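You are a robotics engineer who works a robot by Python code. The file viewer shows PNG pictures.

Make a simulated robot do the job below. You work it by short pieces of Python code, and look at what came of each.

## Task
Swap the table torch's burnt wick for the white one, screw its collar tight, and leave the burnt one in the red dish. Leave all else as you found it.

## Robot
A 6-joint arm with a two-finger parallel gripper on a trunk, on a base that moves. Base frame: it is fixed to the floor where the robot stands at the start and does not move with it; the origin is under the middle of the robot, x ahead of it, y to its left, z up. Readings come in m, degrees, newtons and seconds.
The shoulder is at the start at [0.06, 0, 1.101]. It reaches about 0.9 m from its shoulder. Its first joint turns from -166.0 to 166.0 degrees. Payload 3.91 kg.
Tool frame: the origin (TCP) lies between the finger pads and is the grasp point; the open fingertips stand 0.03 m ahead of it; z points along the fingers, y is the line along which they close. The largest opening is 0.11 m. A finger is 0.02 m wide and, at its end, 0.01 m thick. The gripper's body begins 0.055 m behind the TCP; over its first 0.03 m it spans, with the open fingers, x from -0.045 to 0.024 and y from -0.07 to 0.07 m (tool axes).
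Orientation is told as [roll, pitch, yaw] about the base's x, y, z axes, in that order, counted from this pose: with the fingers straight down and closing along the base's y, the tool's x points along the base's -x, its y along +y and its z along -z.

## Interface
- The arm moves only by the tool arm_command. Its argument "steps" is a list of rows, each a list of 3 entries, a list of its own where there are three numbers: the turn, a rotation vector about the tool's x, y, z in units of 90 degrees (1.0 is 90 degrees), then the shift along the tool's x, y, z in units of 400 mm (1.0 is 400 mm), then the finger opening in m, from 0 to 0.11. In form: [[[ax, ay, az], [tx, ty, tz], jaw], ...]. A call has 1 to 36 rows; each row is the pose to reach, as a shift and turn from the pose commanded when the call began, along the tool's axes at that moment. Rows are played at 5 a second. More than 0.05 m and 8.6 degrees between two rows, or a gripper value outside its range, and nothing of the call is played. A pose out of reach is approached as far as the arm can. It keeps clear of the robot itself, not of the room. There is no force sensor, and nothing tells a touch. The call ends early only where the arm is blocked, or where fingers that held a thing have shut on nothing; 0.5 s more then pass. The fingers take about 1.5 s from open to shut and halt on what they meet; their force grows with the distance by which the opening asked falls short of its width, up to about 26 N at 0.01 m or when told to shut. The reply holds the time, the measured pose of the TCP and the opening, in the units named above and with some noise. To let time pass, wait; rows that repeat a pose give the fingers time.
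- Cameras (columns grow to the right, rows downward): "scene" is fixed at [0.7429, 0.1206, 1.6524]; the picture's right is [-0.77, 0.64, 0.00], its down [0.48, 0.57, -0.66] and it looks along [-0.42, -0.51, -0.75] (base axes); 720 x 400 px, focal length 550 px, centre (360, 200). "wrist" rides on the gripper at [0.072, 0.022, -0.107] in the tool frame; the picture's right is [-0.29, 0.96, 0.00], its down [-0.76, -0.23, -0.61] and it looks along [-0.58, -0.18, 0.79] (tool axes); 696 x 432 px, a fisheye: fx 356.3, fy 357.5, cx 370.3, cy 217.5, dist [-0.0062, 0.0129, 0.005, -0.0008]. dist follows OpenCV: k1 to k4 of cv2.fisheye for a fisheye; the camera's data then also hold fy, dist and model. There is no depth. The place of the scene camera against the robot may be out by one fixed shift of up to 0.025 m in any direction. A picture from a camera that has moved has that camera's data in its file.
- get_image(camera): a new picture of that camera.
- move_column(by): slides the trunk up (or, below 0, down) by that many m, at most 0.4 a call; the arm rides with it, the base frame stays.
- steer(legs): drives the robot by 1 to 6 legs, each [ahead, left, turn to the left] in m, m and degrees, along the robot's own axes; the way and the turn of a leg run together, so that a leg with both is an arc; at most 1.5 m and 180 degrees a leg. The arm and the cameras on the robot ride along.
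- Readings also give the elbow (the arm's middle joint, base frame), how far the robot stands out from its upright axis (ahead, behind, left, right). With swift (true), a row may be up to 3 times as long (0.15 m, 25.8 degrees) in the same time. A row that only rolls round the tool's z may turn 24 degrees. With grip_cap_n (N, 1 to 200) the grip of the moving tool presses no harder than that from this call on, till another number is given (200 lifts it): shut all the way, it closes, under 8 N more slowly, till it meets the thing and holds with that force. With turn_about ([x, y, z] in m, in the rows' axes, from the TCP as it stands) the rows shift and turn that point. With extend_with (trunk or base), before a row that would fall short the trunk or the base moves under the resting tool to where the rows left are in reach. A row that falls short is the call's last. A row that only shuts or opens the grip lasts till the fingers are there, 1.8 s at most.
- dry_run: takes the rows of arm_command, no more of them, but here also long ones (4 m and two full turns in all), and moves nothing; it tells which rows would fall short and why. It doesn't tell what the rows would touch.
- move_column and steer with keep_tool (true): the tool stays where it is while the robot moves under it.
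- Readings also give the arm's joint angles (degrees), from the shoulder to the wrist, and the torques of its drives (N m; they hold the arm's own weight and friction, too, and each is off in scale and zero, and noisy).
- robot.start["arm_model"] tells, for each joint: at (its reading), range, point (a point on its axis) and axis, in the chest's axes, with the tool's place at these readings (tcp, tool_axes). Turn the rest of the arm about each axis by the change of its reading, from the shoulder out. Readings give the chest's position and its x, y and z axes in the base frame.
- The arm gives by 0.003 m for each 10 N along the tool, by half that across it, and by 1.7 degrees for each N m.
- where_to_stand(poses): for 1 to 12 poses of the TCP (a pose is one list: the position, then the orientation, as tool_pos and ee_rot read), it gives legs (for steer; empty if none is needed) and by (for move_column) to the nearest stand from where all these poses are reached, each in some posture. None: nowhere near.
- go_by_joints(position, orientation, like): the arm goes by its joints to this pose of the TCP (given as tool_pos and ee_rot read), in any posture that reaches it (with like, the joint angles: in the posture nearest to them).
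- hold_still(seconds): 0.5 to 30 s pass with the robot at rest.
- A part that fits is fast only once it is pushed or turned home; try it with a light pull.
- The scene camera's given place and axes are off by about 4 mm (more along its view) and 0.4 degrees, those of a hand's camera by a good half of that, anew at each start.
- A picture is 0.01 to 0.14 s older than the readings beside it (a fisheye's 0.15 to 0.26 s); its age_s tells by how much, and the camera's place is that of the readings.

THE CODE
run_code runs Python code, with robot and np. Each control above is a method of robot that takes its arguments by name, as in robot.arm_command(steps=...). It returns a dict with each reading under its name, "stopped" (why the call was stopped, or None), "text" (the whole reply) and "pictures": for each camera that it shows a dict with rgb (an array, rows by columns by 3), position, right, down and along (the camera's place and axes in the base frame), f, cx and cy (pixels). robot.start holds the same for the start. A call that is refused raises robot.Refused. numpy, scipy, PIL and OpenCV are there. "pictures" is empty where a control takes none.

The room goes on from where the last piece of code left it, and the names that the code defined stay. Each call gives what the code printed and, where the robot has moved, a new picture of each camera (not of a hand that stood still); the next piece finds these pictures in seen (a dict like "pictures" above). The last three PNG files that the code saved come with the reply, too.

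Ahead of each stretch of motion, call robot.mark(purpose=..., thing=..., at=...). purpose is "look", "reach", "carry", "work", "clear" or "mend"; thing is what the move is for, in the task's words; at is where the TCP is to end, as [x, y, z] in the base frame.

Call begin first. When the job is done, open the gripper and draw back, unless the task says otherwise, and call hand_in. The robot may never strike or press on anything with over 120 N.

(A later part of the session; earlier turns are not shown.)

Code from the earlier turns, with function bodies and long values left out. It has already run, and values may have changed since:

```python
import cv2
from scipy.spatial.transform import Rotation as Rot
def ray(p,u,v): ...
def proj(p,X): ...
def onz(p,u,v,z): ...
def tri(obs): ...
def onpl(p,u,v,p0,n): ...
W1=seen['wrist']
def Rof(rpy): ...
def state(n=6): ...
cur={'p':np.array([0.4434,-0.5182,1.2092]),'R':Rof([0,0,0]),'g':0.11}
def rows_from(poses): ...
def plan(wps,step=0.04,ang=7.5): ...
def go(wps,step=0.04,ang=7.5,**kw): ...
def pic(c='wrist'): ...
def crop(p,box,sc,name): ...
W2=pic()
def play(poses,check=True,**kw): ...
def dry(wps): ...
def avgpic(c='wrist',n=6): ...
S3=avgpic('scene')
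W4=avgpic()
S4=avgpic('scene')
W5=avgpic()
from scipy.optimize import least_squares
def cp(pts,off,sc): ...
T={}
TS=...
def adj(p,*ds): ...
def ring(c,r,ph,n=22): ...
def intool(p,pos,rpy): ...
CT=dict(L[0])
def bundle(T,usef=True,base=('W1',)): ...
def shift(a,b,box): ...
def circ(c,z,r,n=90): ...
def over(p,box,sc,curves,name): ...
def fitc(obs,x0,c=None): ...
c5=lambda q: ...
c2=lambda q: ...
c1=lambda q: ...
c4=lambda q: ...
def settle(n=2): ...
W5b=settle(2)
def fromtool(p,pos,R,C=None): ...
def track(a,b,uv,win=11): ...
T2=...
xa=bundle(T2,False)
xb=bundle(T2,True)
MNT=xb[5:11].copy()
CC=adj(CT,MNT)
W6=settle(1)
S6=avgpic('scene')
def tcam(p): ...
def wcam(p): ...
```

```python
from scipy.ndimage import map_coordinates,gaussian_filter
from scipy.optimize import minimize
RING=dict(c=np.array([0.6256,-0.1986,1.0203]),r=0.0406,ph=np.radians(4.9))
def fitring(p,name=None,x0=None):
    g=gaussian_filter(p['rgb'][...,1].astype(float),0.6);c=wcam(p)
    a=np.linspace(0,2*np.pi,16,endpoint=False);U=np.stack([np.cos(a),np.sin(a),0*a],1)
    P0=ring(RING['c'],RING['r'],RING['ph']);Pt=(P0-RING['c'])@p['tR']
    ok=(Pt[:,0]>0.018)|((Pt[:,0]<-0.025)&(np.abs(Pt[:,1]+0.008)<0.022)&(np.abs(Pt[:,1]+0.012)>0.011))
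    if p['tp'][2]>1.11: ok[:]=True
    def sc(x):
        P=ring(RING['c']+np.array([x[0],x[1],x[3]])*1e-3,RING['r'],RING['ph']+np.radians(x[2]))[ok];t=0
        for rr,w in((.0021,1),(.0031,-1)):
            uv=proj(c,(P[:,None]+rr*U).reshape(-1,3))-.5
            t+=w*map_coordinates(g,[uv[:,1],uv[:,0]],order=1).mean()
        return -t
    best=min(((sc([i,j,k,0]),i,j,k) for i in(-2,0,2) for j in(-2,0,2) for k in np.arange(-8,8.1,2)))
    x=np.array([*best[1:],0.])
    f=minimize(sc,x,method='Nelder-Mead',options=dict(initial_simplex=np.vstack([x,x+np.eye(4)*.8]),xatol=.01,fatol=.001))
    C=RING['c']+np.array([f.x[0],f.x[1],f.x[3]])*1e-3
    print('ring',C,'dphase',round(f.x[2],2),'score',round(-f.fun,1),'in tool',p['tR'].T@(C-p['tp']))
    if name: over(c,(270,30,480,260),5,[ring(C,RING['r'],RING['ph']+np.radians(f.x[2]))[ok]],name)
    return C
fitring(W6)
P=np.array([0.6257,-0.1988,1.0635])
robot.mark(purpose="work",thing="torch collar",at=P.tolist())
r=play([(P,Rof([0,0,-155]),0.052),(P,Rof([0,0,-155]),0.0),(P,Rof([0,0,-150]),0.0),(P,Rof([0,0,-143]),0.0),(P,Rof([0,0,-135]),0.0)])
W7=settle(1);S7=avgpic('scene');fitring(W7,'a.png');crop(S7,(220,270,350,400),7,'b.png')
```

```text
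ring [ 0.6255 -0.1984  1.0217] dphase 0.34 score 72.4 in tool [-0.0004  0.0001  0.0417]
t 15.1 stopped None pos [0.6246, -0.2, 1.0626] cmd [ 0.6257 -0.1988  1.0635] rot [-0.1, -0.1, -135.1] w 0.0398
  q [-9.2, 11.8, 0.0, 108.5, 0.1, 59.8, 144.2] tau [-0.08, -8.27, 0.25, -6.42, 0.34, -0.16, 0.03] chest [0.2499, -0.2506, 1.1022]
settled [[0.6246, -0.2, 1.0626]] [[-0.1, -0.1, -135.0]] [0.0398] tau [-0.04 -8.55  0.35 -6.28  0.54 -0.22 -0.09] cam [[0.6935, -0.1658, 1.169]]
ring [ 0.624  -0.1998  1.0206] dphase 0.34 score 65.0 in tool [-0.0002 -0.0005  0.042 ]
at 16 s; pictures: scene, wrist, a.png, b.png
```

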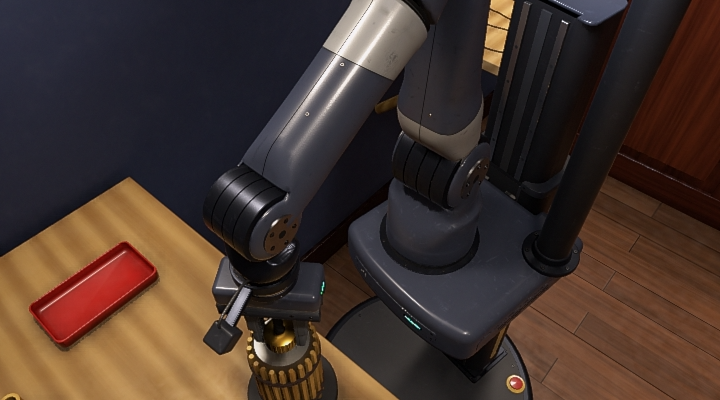

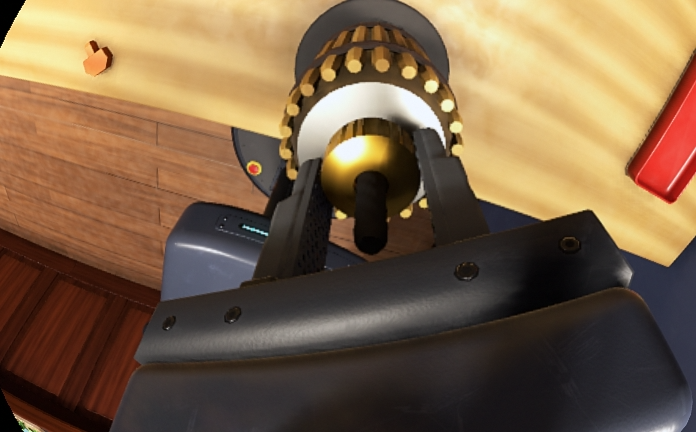

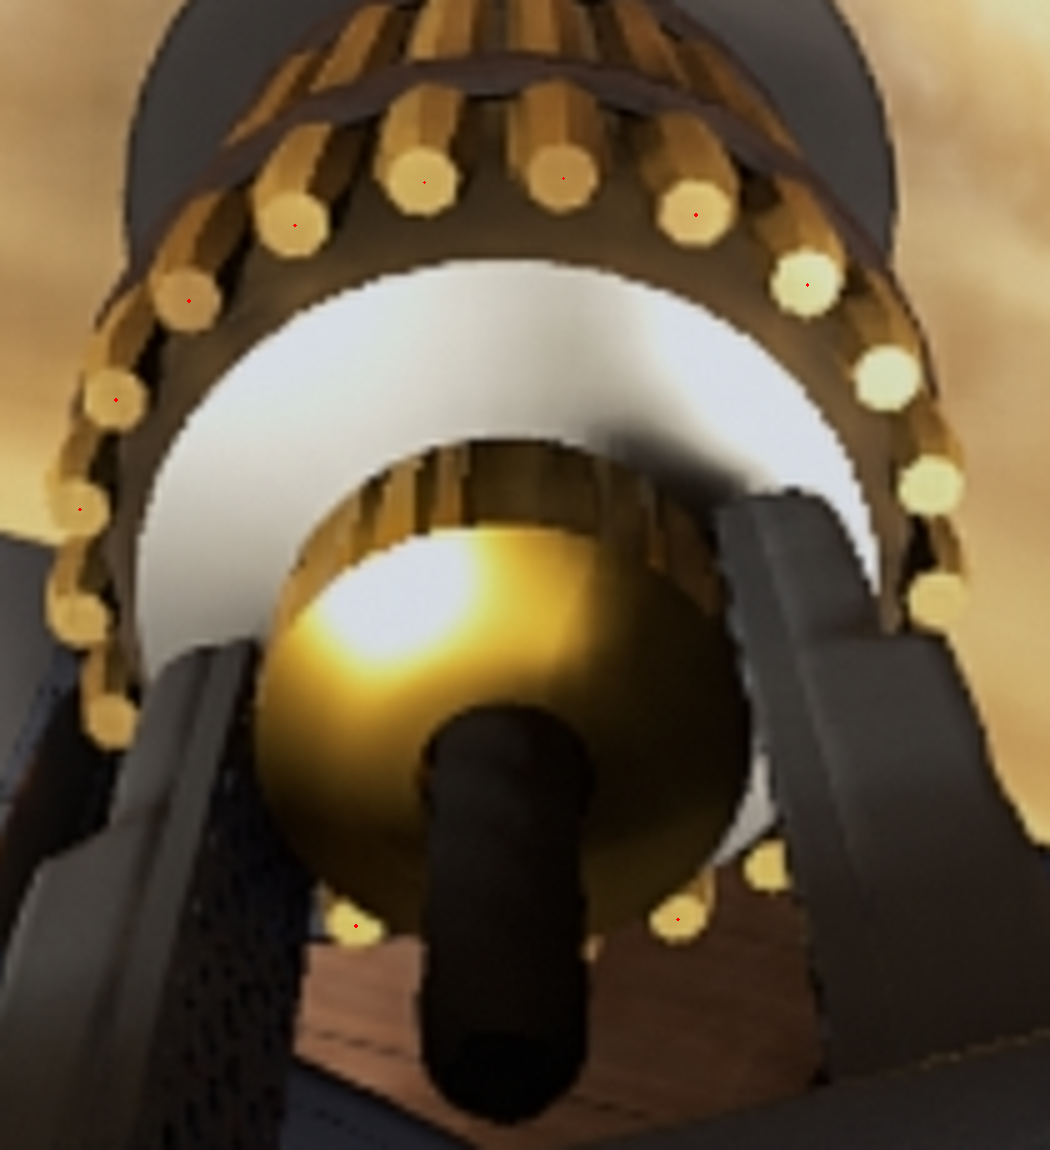

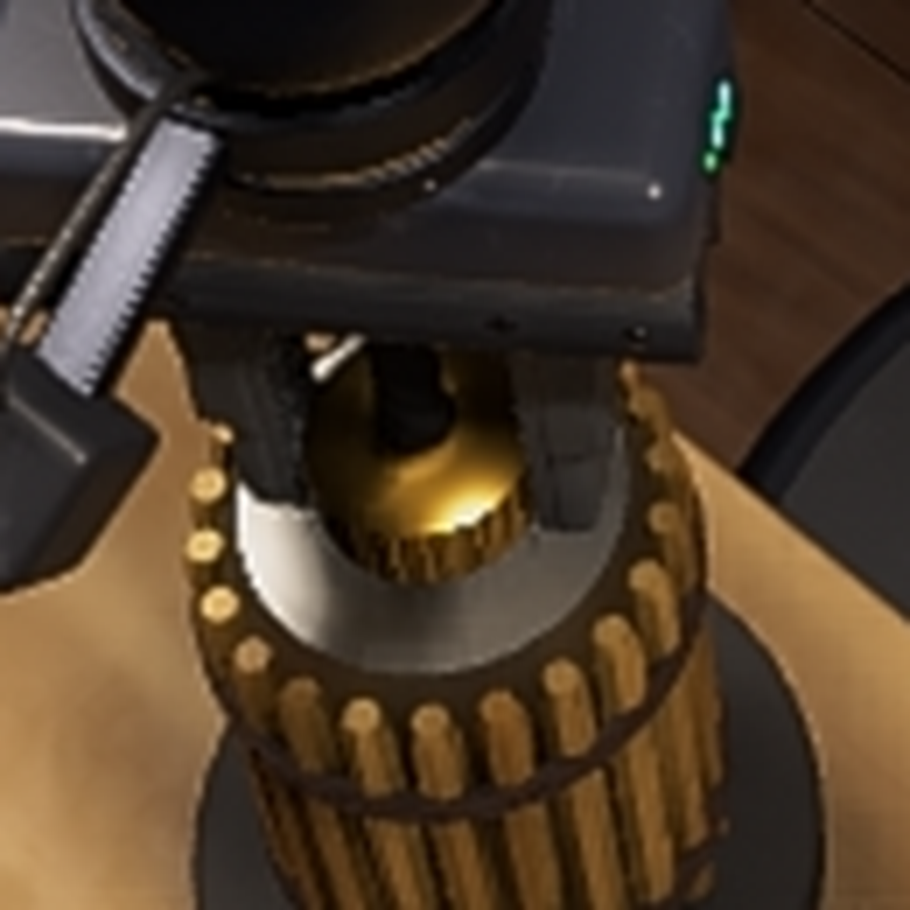

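```python
def screw(y0,y1,z0,z1,xy,g,stepdeg=20):
    n=int(np.ceil(abs(y1-y0)/stepdeg))
    return [(np.array([xy[0],xy[1],z0+(z1-z0)*i/n]),Rof([0,0,y0+(y1-y0)*i/n]),g) for i in range(1,n+1)]
robot.mark(purpose="work",thing="torch collar",at=[P[0],P[1],1.0648])
try:
    r=play(screw(-135,20,1.0635,1.0648,P,0.0))
except robot.Refused as e:
    print('refused',e)
    r=play(screw(-135,20,1.0635,1.0635,P,0.0))
W8=settle(1);S8=avgpic('scene');fitring(W8,'a.png');crop(S8,(220,270,350,400),7,'b.png')
```

```text
t 17.6 stopped None pos [0.6253, -0.1972, 1.065] cmd [ 0.6257 -0.1988  1.0648] rot [0.1, -0.1, 20.1] w 0.0398
  q [-9.3, 11.6, 0.0, 108.4, 0.4, 59.9, -11.1] tau [1.21, -9.62, 0.24, -5.39, -0.68, 0.41, 0.06] chest [0.2502, -0.2498, 1.1022]
settled [[0.625, -0.1969, 1.0649]] [[0.3, -0.1, 20.5]] [0.0398] tau [ 1.42 -9.41  0.29 -5.85 -0.51  0.45 -0.05] cam [[0.551, -0.2026, 1.1715]]
ring [ 0.6253 -0.197   1.0218] dphase 3.97 score 73.5 in tool [-0.0002 -0.0004  0.0431]
at 18 s; pictures: scene, wrist, a.png, b.png
```

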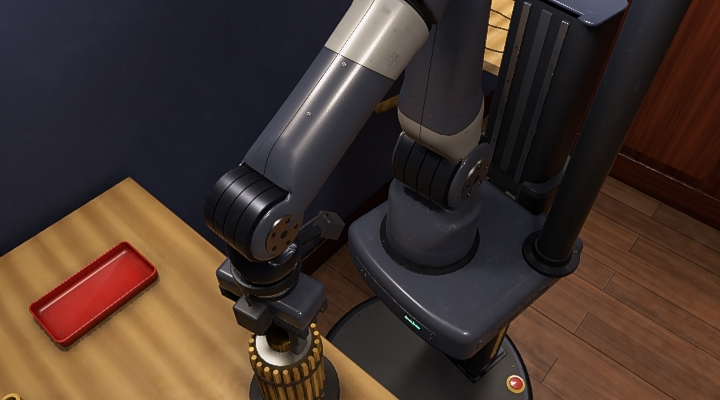

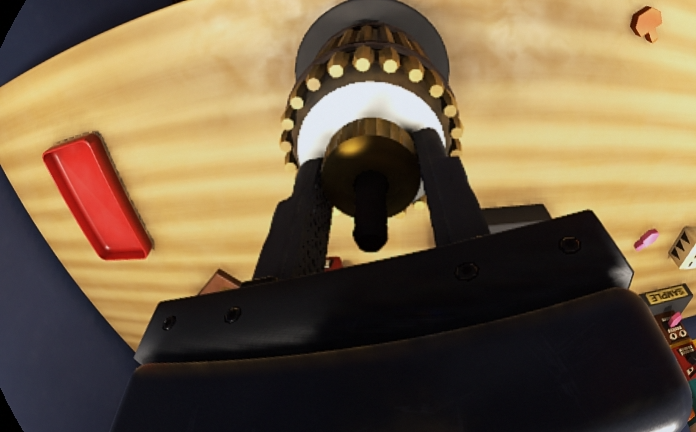

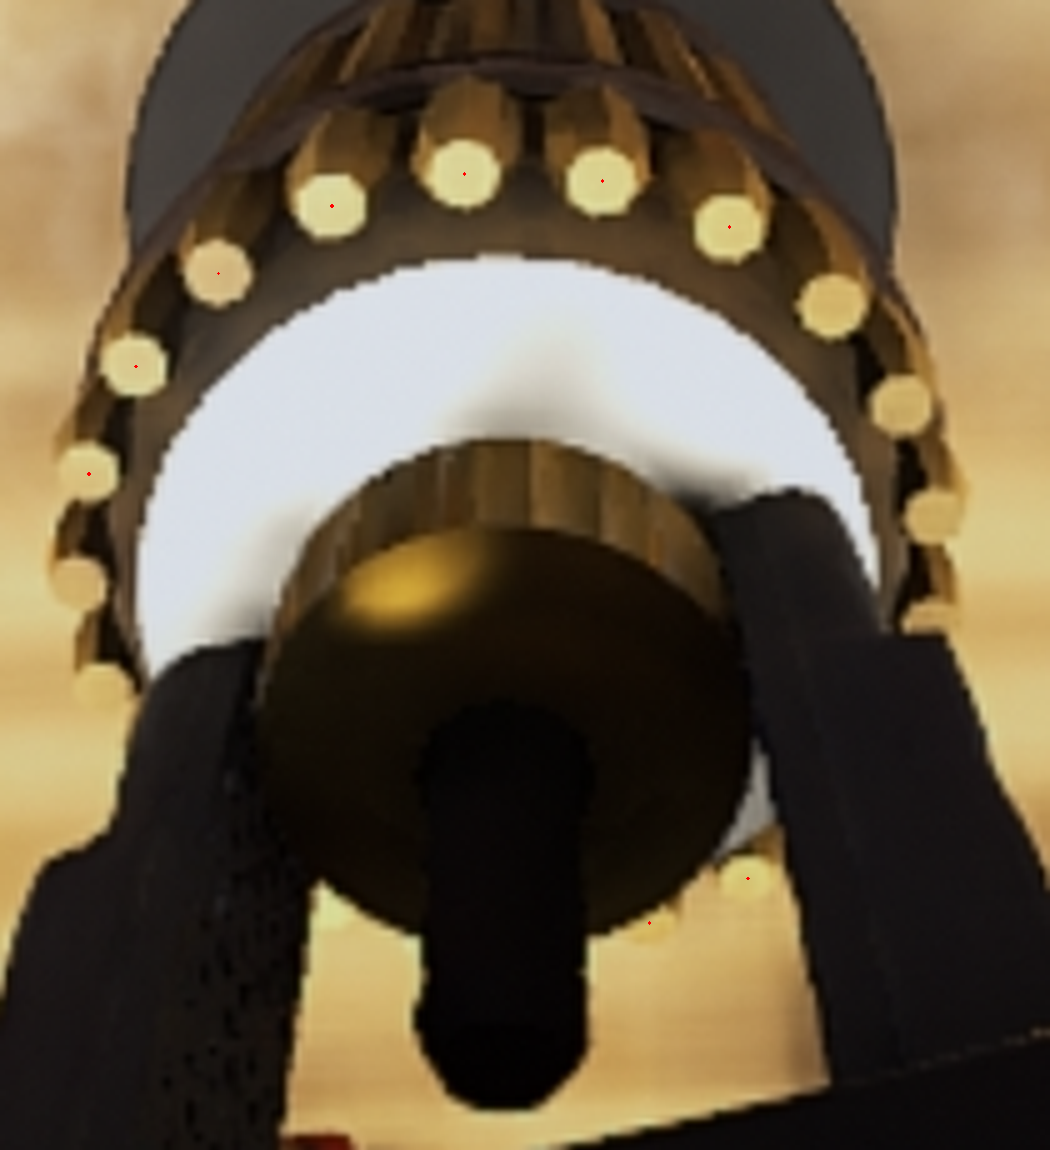

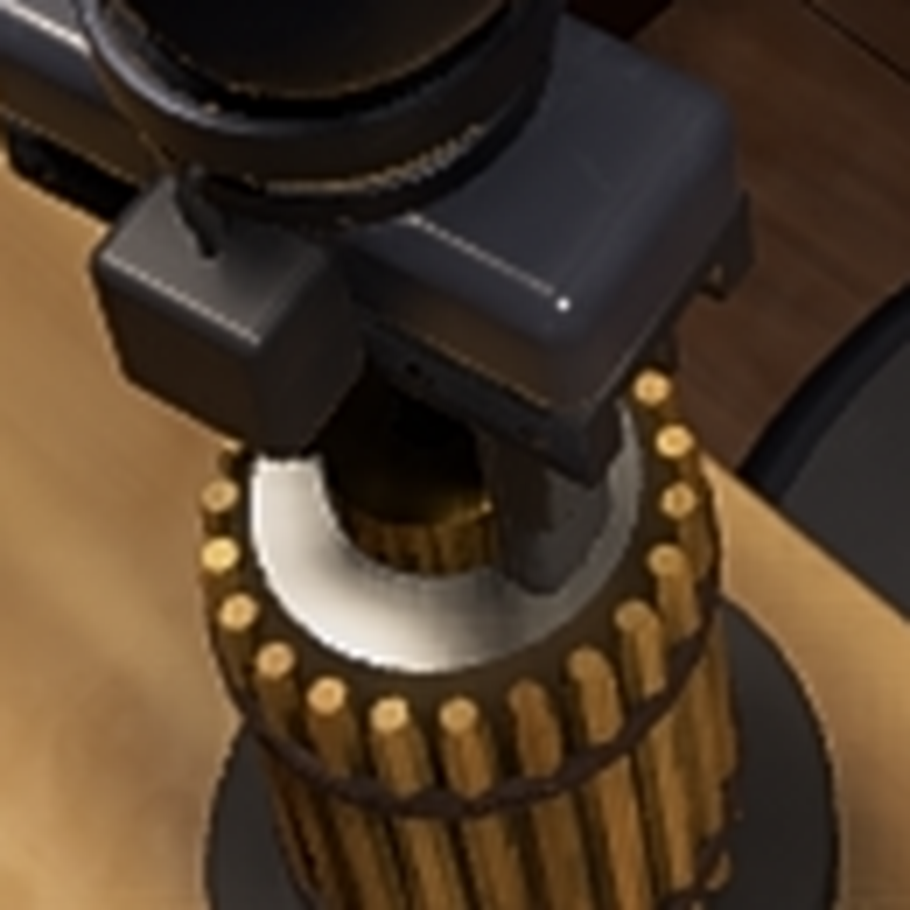

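```python
# scene camera: shift fitted so that the ring at the start lies at RING
def _r(x):
    q=dict(S3);q['position']=S3['position']+x;q=adj(q)
    uv=proj(q,ring(RING['c'],RING['r'],RING['ph']+np.radians(.3)))
    return np.concatenate([uv[np.argmin(np.linalg.norm(uv-t,axis=1))]-t for t in TS])
f=least_squares(_r,[.014,-.010,-.005],x_scale=1e-3);SSH=f.x;print(SSH,f.fun.std())
def scam(p):
    q=dict(p);q['position']=np.array(p['position'])+SSH;return adj(q)
def sring(p,lab=''):
    g=gaussian_filter(p['rgb'][...,0].astype(float),0.4);c=scam(p)
    a=np.linspace(0,2*np.pi,12,endpoint=False);U=np.stack([np.cos(a),np.sin(a),0*a],1)
    P0=ring(RING['c'],RING['r'],RING['ph']);ok=proj(c,P0)[:,1]>343
    def sc(x):
        P=ring(RING['c']+np.array([x[0],x[1],0])*1e-3,RING['r'],RING['ph']+np.radians(x[2]))[ok];t=0
        for rr,w in((.0015,1),(.0035,-1)):
            uv=proj(c,(P[:,None]+rr*U).reshape(-1,3))-.5
            t+=w*map_coordinates(g,[uv[:,1],uv[:,0]],order=1).mean()
        return -t
    best=min(((sc([i,j,k]),i,j,k) for i in range(-8,9,2) for j in range(-8,9,2) for k in np.arange(-8,8.1,2)))
    x=np.array(best[1:],float)
    f=minimize(sc,x,method='Nelder-Mead',options=dict(initial_simplex=np.vstack([x,x+np.eye(3)*.8]),xatol=.01,fatol=.001))
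    print(lab,'scene ring shift mm, deg',f.x.round(2),'score',round(-f.fun,1));return f.x
for n_,p in(('S3',S3),('S6',S6),('S7',S7),('S8',S8)):sring(p,n_)
print(shift(S7,S8,(325,365,345,400)),shift(S7,S8,(240,375,254,400)),shift(S7,S8,(20,235,165,355)))
```

```text
[ 0.0135 -0.0116 -0.0073] 0.13772630985408246
S3 scene ring shift mm, deg [-0.02 -0.11  0.34] score 75.7
S6 scene ring shift mm, deg [-0.04 -0.11  0.39] score 73.4
S7 scene ring shift mm, deg [-0.05 -0.11  0.29] score 62.6
S8 scene ring shift mm, deg [-2.23  0.85  3.78] score 75.8
(array([2.071 , 0.4314], dtype=float32), 0.9867645441348397) (array([1.8779, 0.4451], dtype=float32), 0.9441059012016592) (array([-0.0018,  0.0019], dtype=float32), 0.9997958718702107)
at 18 s; pictures: none, as the robot has not moved
```

```python
for nm,b in(('wrist5',(255,205,305,260)),('forearm',(290,30,370,120)),('shoulder',(395,125,495,200)),('chest',(350,225,400,300)),('chest2',(400,305,500,360)),('pole',(520,225,590,280)),('base',(495,365,535,399)),('shelf',(365,0,385,30))):
    print(nm,[np.round(shift(a_,b_,b)[0],2) for a_,b_ in((S6,S7),(S7,S8))], np.round(shift(S4,S6,b)[0],2) if nm in('chest','chest2','pole','base') else '')
d=np.abs(S7['rgb'].astype(int)-S8['rgb'].astype(int)).clip(0,63)*4
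crop(d.astype(np.uint8),(180,0,700,400),2,'a.png')
```

```text
wrist5 [array([-0.77, -0.06], dtype=float32), array([1.66, 0.02], dtype=float32)] 
forearm [array([-0.93,  0.26], dtype=float32), array([ 1.72, -0.46], dtype=float32)] 
shoulder [array([-0.22, -0.04], dtype=float32), array([0.38, 0.31], dtype=float32)] 
chest [array([-0.02, -0.08], dtype=float32), array([0.03, 0.2 ], dtype=float32)] [-0.1   0.07]
chest2 [array([-0.13, -0.16], dtype=float32), array([0.01, 0.25], dtype=float32)] [-0.14  0.08]
pole [array([-0.1 , -0.19], dtype=float32), array([0.2 , 0.32], dtype=float32)] [-0.07  0.07]
base [array([-0.03, -0.01], dtype=float32), array([0.03, 0.06], dtype=float32)] [-0.03  0.02]
shelf [array([-1.07,  0.56], dtype=float32), array([ 1.85, -0.7 ], dtype=float32)]
at 18 s; pictures: a.png
```

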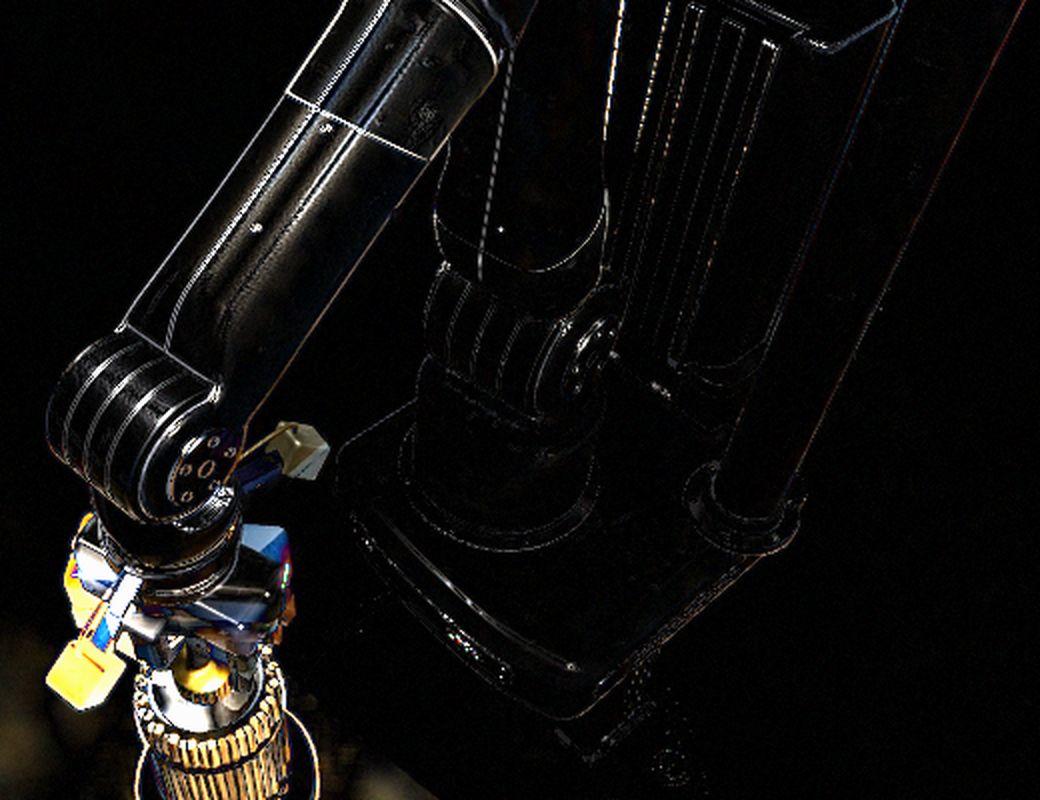

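```python
EP=np.array([-1.4e-3,0.3e-3])
def rz(y,v):
    a=np.radians(y);return np.array([np.cos(a)*v[0]-np.sin(a)*v[1],np.sin(a)*v[0]+np.cos(a)*v[1]])
def screw(y0,y1,z0,z1,C,g,stepdeg=18,e=None):
    e=EP if e is None else e
    n=int(np.ceil(abs(y1-y0)/stepdeg));o=[]
    for i in range(1,n+1):
        y=y0+(y1-y0)*i/n;xy=np.array(C[:2])-rz(y,e)
        o.append((np.array([xy[0],xy[1],z0+(z1-z0)*i/n]),Rof([0,0,y]),g))
    return o
Cc=P[:2]+rz(20,EP)+[0.0006,0.0013];print(Cc)
ps=screw(20,176,1.0648,1.0661,Cc,0.0)
robot.mark(purpose="work",thing="torch collar",at=ps[-1][0].tolist())
r=play(ps)
W9=settle(1);S9=avgpic('scene');fitring(W9,'a.png');crop(S9,(220,270,350,400),7,'b.png');sring(S9)
```

```text
[ 0.6249 -0.1977]
t 20.2 stopped None pos [0.6218, -0.197, 1.0651] cmd [ 0.6235 -0.1973  1.0661] rot [-0.1, -0.2, 176.3] w 0.0398
  q [-9.6, 11.3, 0.0, 108.7, 0.3, 60.1, -166.8] tau [0.99, -9.87, 0.28, -7.78, -0.43, -0.09, 0.07] chest [0.2501, -0.2501, 1.1021]
settled [[0.6218, -0.1969, 1.0651]] [[-0.1, -0.3, 176.1]] [0.0398] tau [  1.16 -10.22   0.26  -7.96  -0.39  -0.25   0.03] cam [[0.6952, -0.2246, 1.172]]
ring [ 0.6215 -0.1963  1.0217] dphase 4.03 score 73.1 in tool [-0.0001 -0.0005  0.0434]
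 scene ring shift mm, deg [-2.18  2.11  3.93] score 78.9
at 21 s; pictures: scene, wrist, a.png, b.png
```

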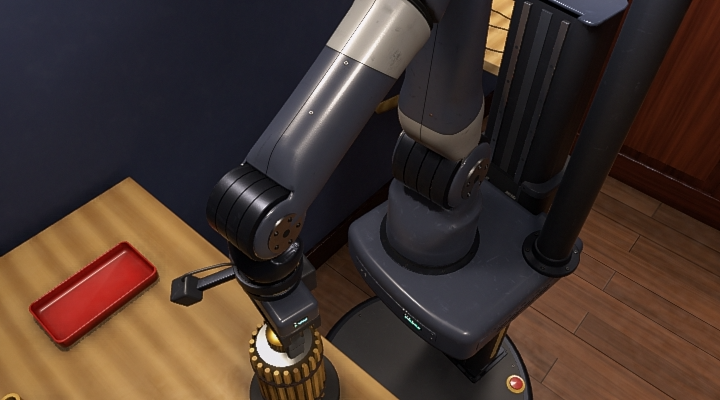

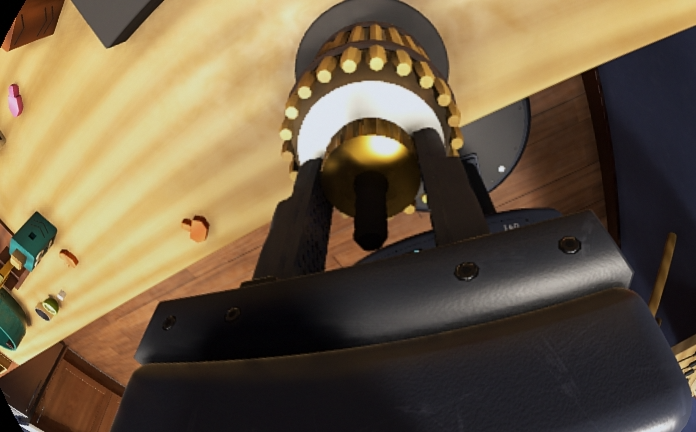

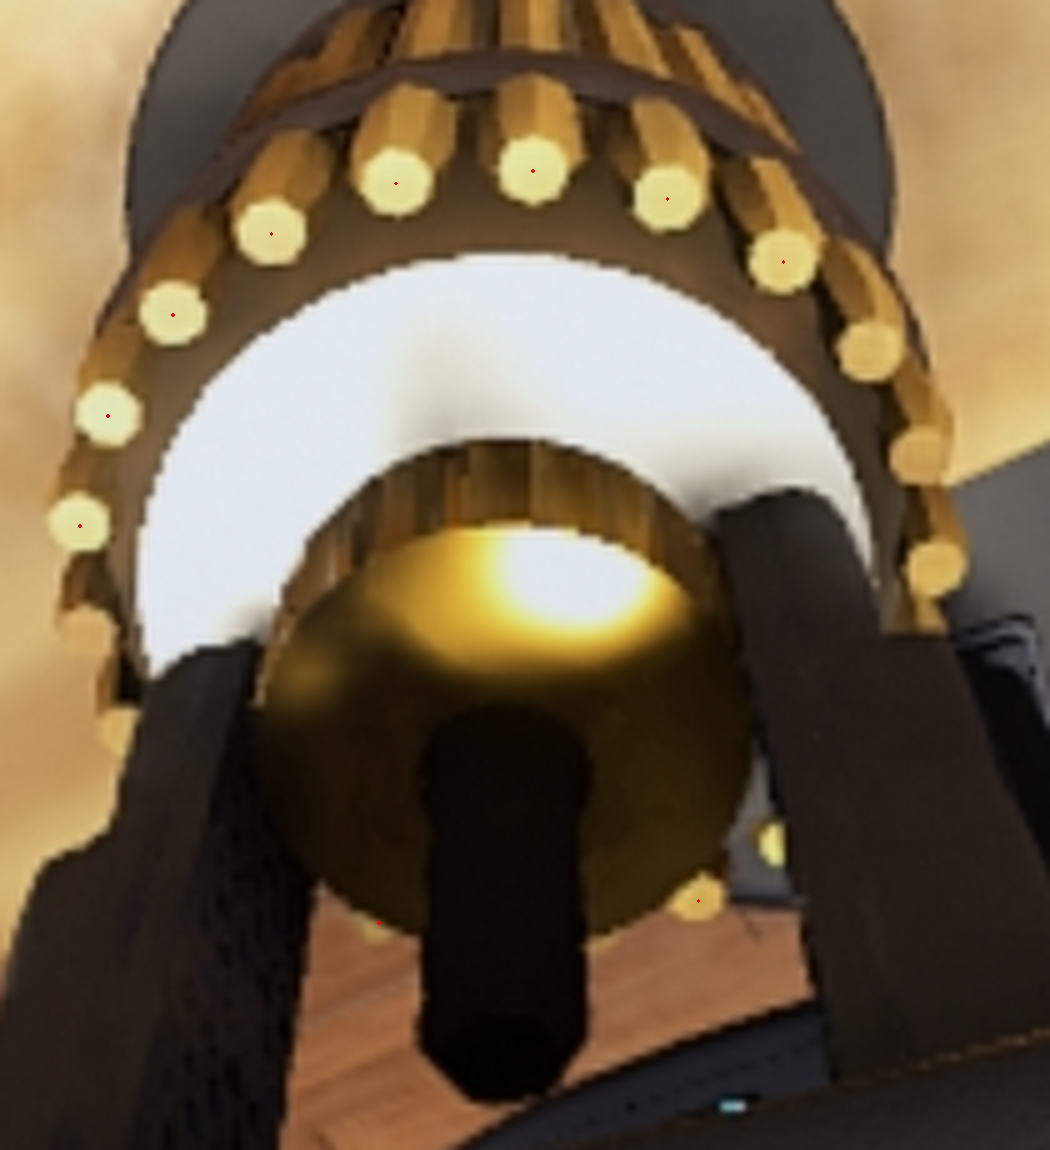

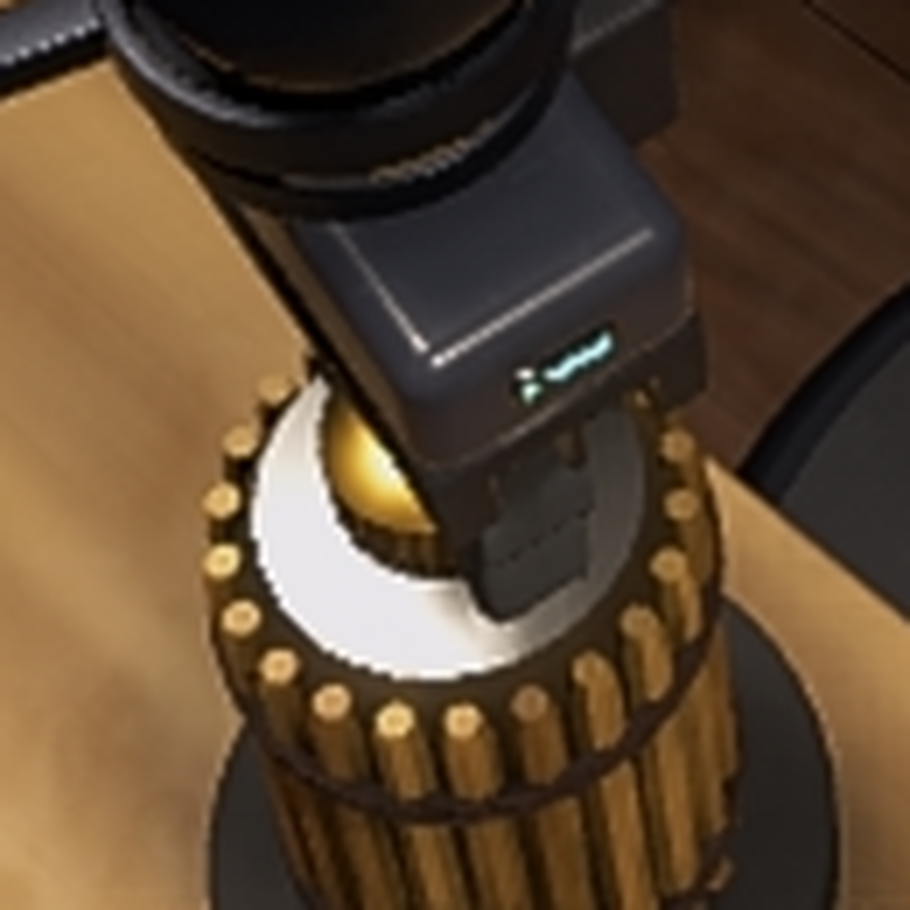

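```python
C=np.array([0.6247,-0.1971]);EP=np.array([0,0.3e-3])
ps=[(cur['p'],cur['R'],0.052)]+screw(176,-155,1.0661,1.065,C,0.052,stepdeg=23)
robot.mark(purpose="reach",thing="torch collar",at=ps[-1][0].tolist())
r=play(ps)
W10=settle(1);S10=avgpic('scene');fitring(W10);sring(S10)
ps=[(cur['p'],cur['R'],0.0)]+screw(-155,60,1.065,1.0669,C,0.0)
robot.mark(purpose="work",thing="torch collar",at=ps[-1][0].tolist())
r=play(ps)
W11=settle(1);S11=avgpic('scene');fitring(W11,'a.png');crop(S11,(220,270,350,400),7,'b.png');sring(S11)
crop(W10,(270,30,480,260),5,'c.png')
```

```text
Traceback (most recent call last):
  File "code24", line 5, in <module>
    r=play(ps)
  File "code8", line 7, in play
    raise RuntimeError(t)
RuntimeError: would fall short: row 10, 11, 12, 13, 14, 15, 16 (row 10: joint 6 at its end (1 is at the shoulder); short by 0.001 m and 155.0 degrees; another posture of the arm reaches the last pose; with extend_with the robot looks for a place from which the rows are in reach)
at 21 s; pictures: scene, wrist
```

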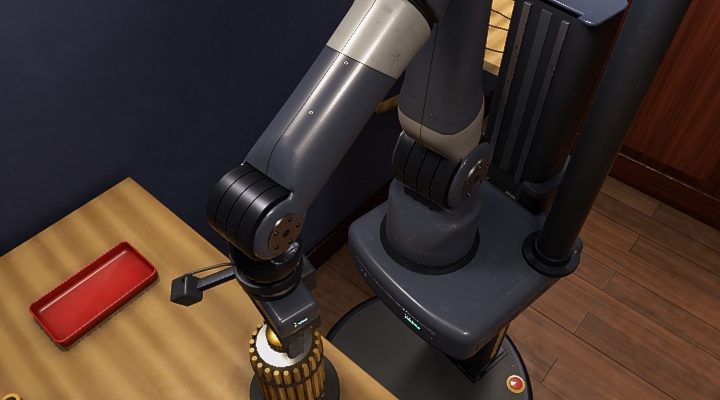

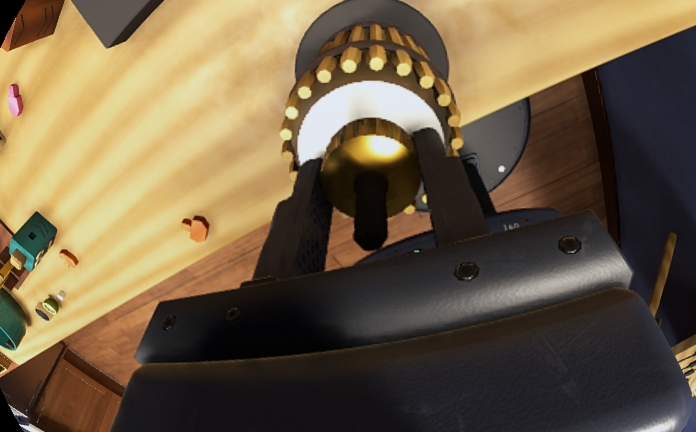

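```python
def rows_from(poses):
    p0,Rc=cur['p'],cur['R'];rows=[];prev=np.zeros(3)
    for p,R,g in poses:
        rv=Rot.from_matrix(Rc.T@R).as_rotvec();a=np.linalg.norm(rv)
        if a>1e-6:
            alt=rv*(a-2*np.pi)/a
            if np.linalg.norm(alt-prev)<np.linalg.norm(rv-prev): rv=alt
        prev=rv
        rows.append([(rv/(np.pi/2)).tolist(),(Rc.T@(np.array(p)-p0)/0.4).tolist(),float(g)])
    return rows
ps=[(cur['p'],cur['R'],0.052)]+screw(176,-155,1.0661,1.065,C,0.052,stepdeg=23)
robot.mark(purpose="reach",thing="torch collar",at=ps[-1][0].tolist())
r=play(ps)
W10=settle(1);S10=avgpic('scene');fitring(W10);sring(S10)
ps=[(cur['p'],cur['R'],0.0)]+screw(-155,60,1.065,1.0669,C,0.0)
robot.mark(purpose="work",thing="torch collar",at=ps[-1][0].tolist())
r=play(ps)
W11=settle(1);S11=avgpic('scene');fitring(W11,'a.png');crop(S11,(220,270,350,400),7,'b.png');sring(S11)
crop(W10,(270,30,480,260),5,'c.png')
```

```text
t 24.6 stopped None pos [0.6233, -0.1962, 1.0653] cmd [ 0.6246 -0.1968  1.065 ] rot [-0.1, -0.1, -155.2] w 0.0518
  q [-9.8, 11.5, 0.0, 108.6, 0.1, 60.0, 165.0] tau [0.09, -8.37, 0.3, -6.19, -0.13, -0.04, 0.0] chest [0.25, -0.2503, 1.1022]
settled [[0.6234, -0.1961, 1.0653]] [[0.1, -0.2, -154.9]] [0.0518] tau [ 0.58 -8.92  0.25 -5.86 -0.03  0.02 -0.04] cam [[0.7003, -0.1849, 1.1707]]
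ring [ 0.6218 -0.1971  1.0224] dphase -12.1 score 78.1 in tool [-0.0017  0.0001  0.0429]
 scene ring shift mm, deg [-2.22  2.08  3.86] score 72.7
t 28.7 stopped None pos [0.6252, -0.1961, 1.0665] cmd [ 0.625  -0.1972  1.0669] rot [-0.1, -0.1, 60.3] w 0.0396
  q [-9.6, 11.2, 0.0, 108.4, 0.2, 60.2, -50.8] tau [1.39, -9.48, 0.32, -6.59, -0.58, -0.01, -0.04] chest [0.25, -0.25, 1.1022]
settled [[0.6252, -0.1961, 1.0665]] [[0.0, -0.1, 60.5]] [0.0396] tau [ 1.36 -9.27  0.27 -6.57 -0.61 -0.01 -0.04] cam [[0.5705, -0.2487, 1.1738]]
ring [ 0.6263 -0.1947  1.0219] dphase 4.21 score 59.6 in tool [-0.0017 -0.0003  0.0446]
 scene ring shift mm, deg [-2.31  2.06  3.77] score 66.2
at 29 s; pictures: scene, wrist, a.png, b.png, c.png
```

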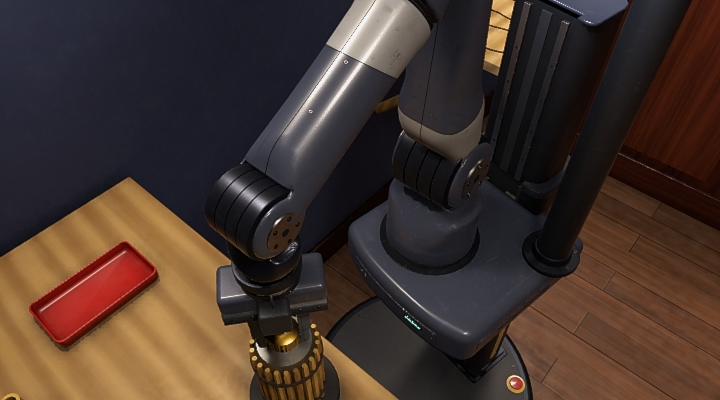

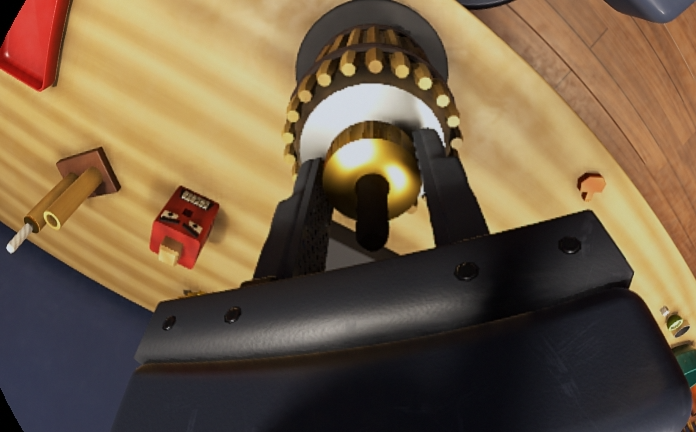

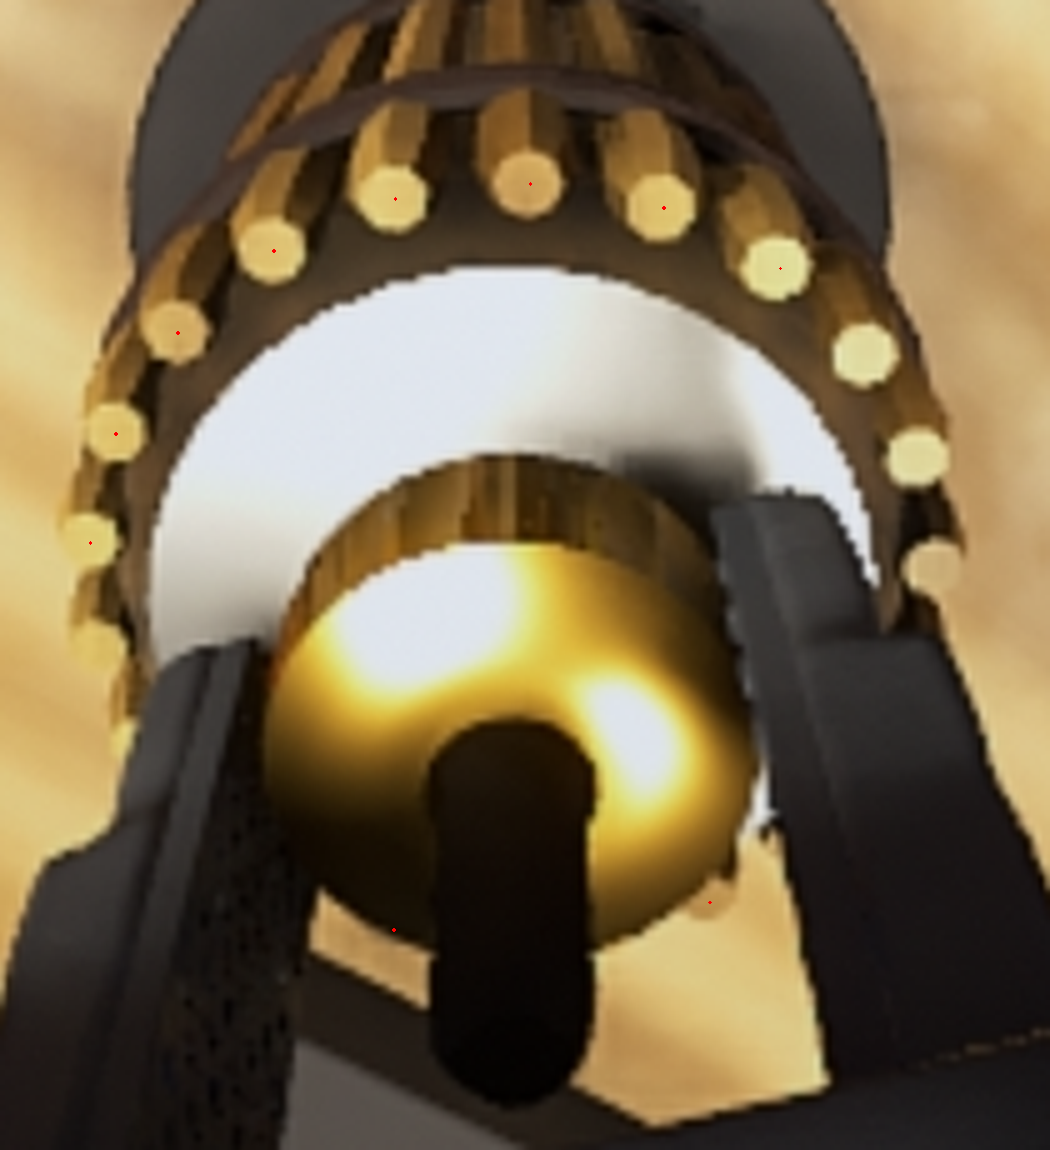

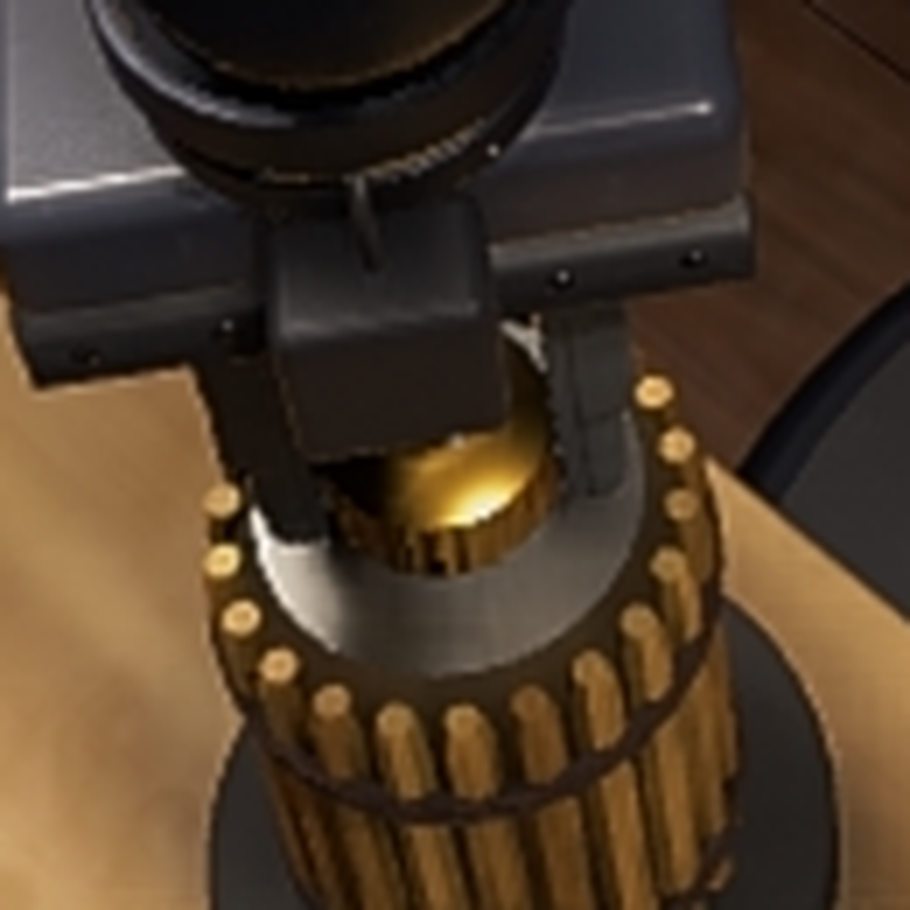

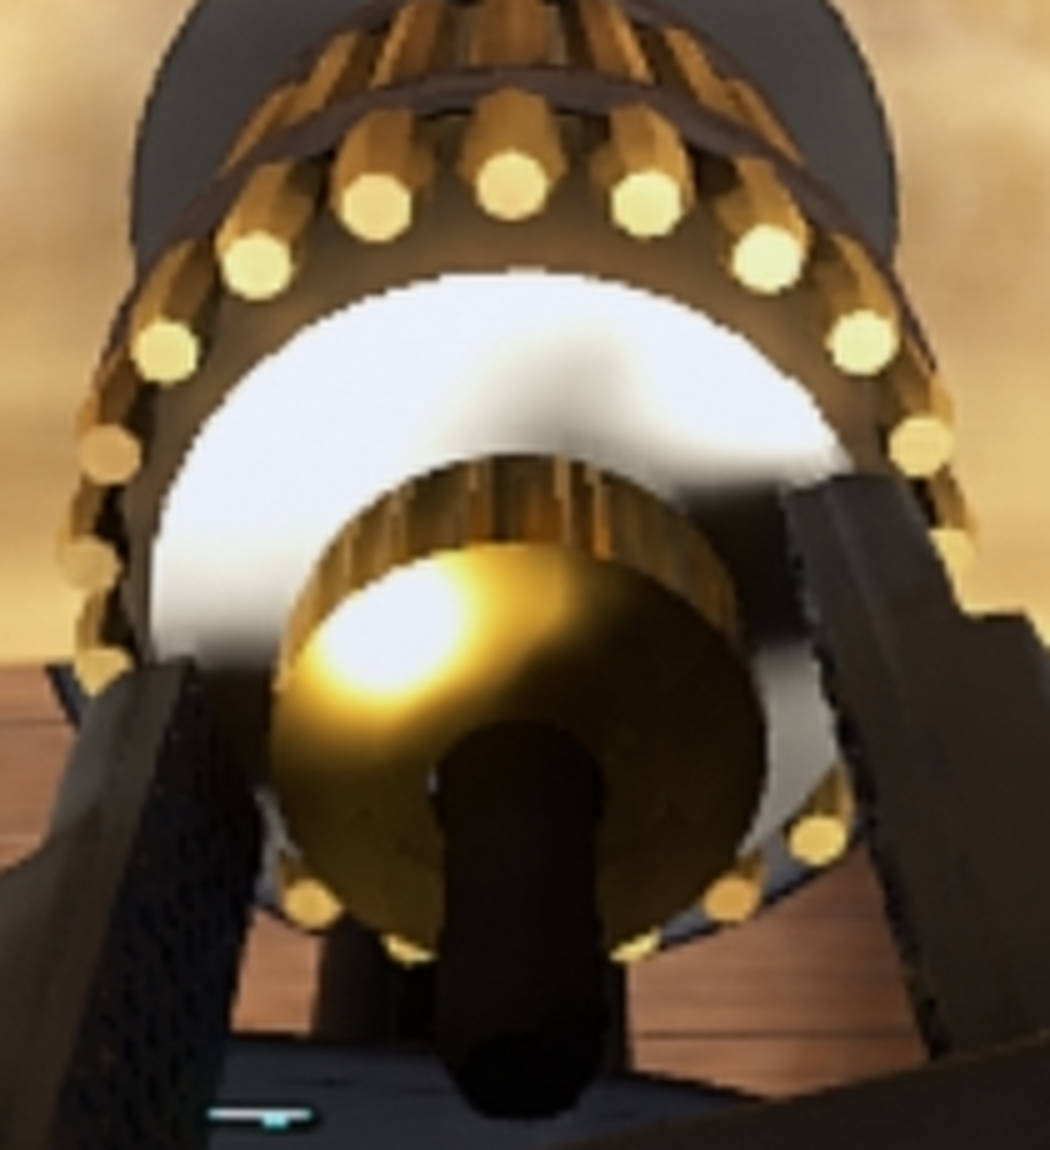

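```python
C=np.array([0.6247,-0.1967])
ps=screw(60,176,1.0669,1.0676,C,0.0)
ps.append((ps[-1][0]+[0,0,0.0015],ps[-1][1],0.0))
robot.mark(purpose="work",thing="torch collar",at=ps[-1][0].tolist())
r=play(ps)
W12=settle(1);S12=avgpic('scene');fitring(W12,'a.png');crop(S12,(220,270,350,400),7,'b.png');sring(S12)
```

```text
t 31.0 stopped None pos [0.6253, -0.1972, 1.0663] cmd [ 0.6247 -0.1964  1.0691] rot [0.1, -0.1, 176.4] w 0.0396
  q [-9.7, 11.2, 0.0, 108.3, 0.1, 60.5, -166.7] tau [0.62, -10.74, 0.27, -6.59, -0.2, 0.17, -0.05] chest [0.2503, -0.2502, 1.1021]
settled [[0.6253, -0.1972, 1.0663]] [[0.1, -0.1, 176.4]] [0.0396] tau [  0.78 -10.26   0.27  -7.1   -0.15   0.23   0.03] cam [[0.6965, -0.2238, 1.1739]]
ring [ 0.6236 -0.1968  1.021 ] dphase 4.21 score 71.2 in tool [-0.0017 -0.0004  0.0453]
 scene ring shift mm, deg [-2.27  2.1   3.86] score 78.9
at 31 s; pictures: scene, wrist, a.png, b.png
```

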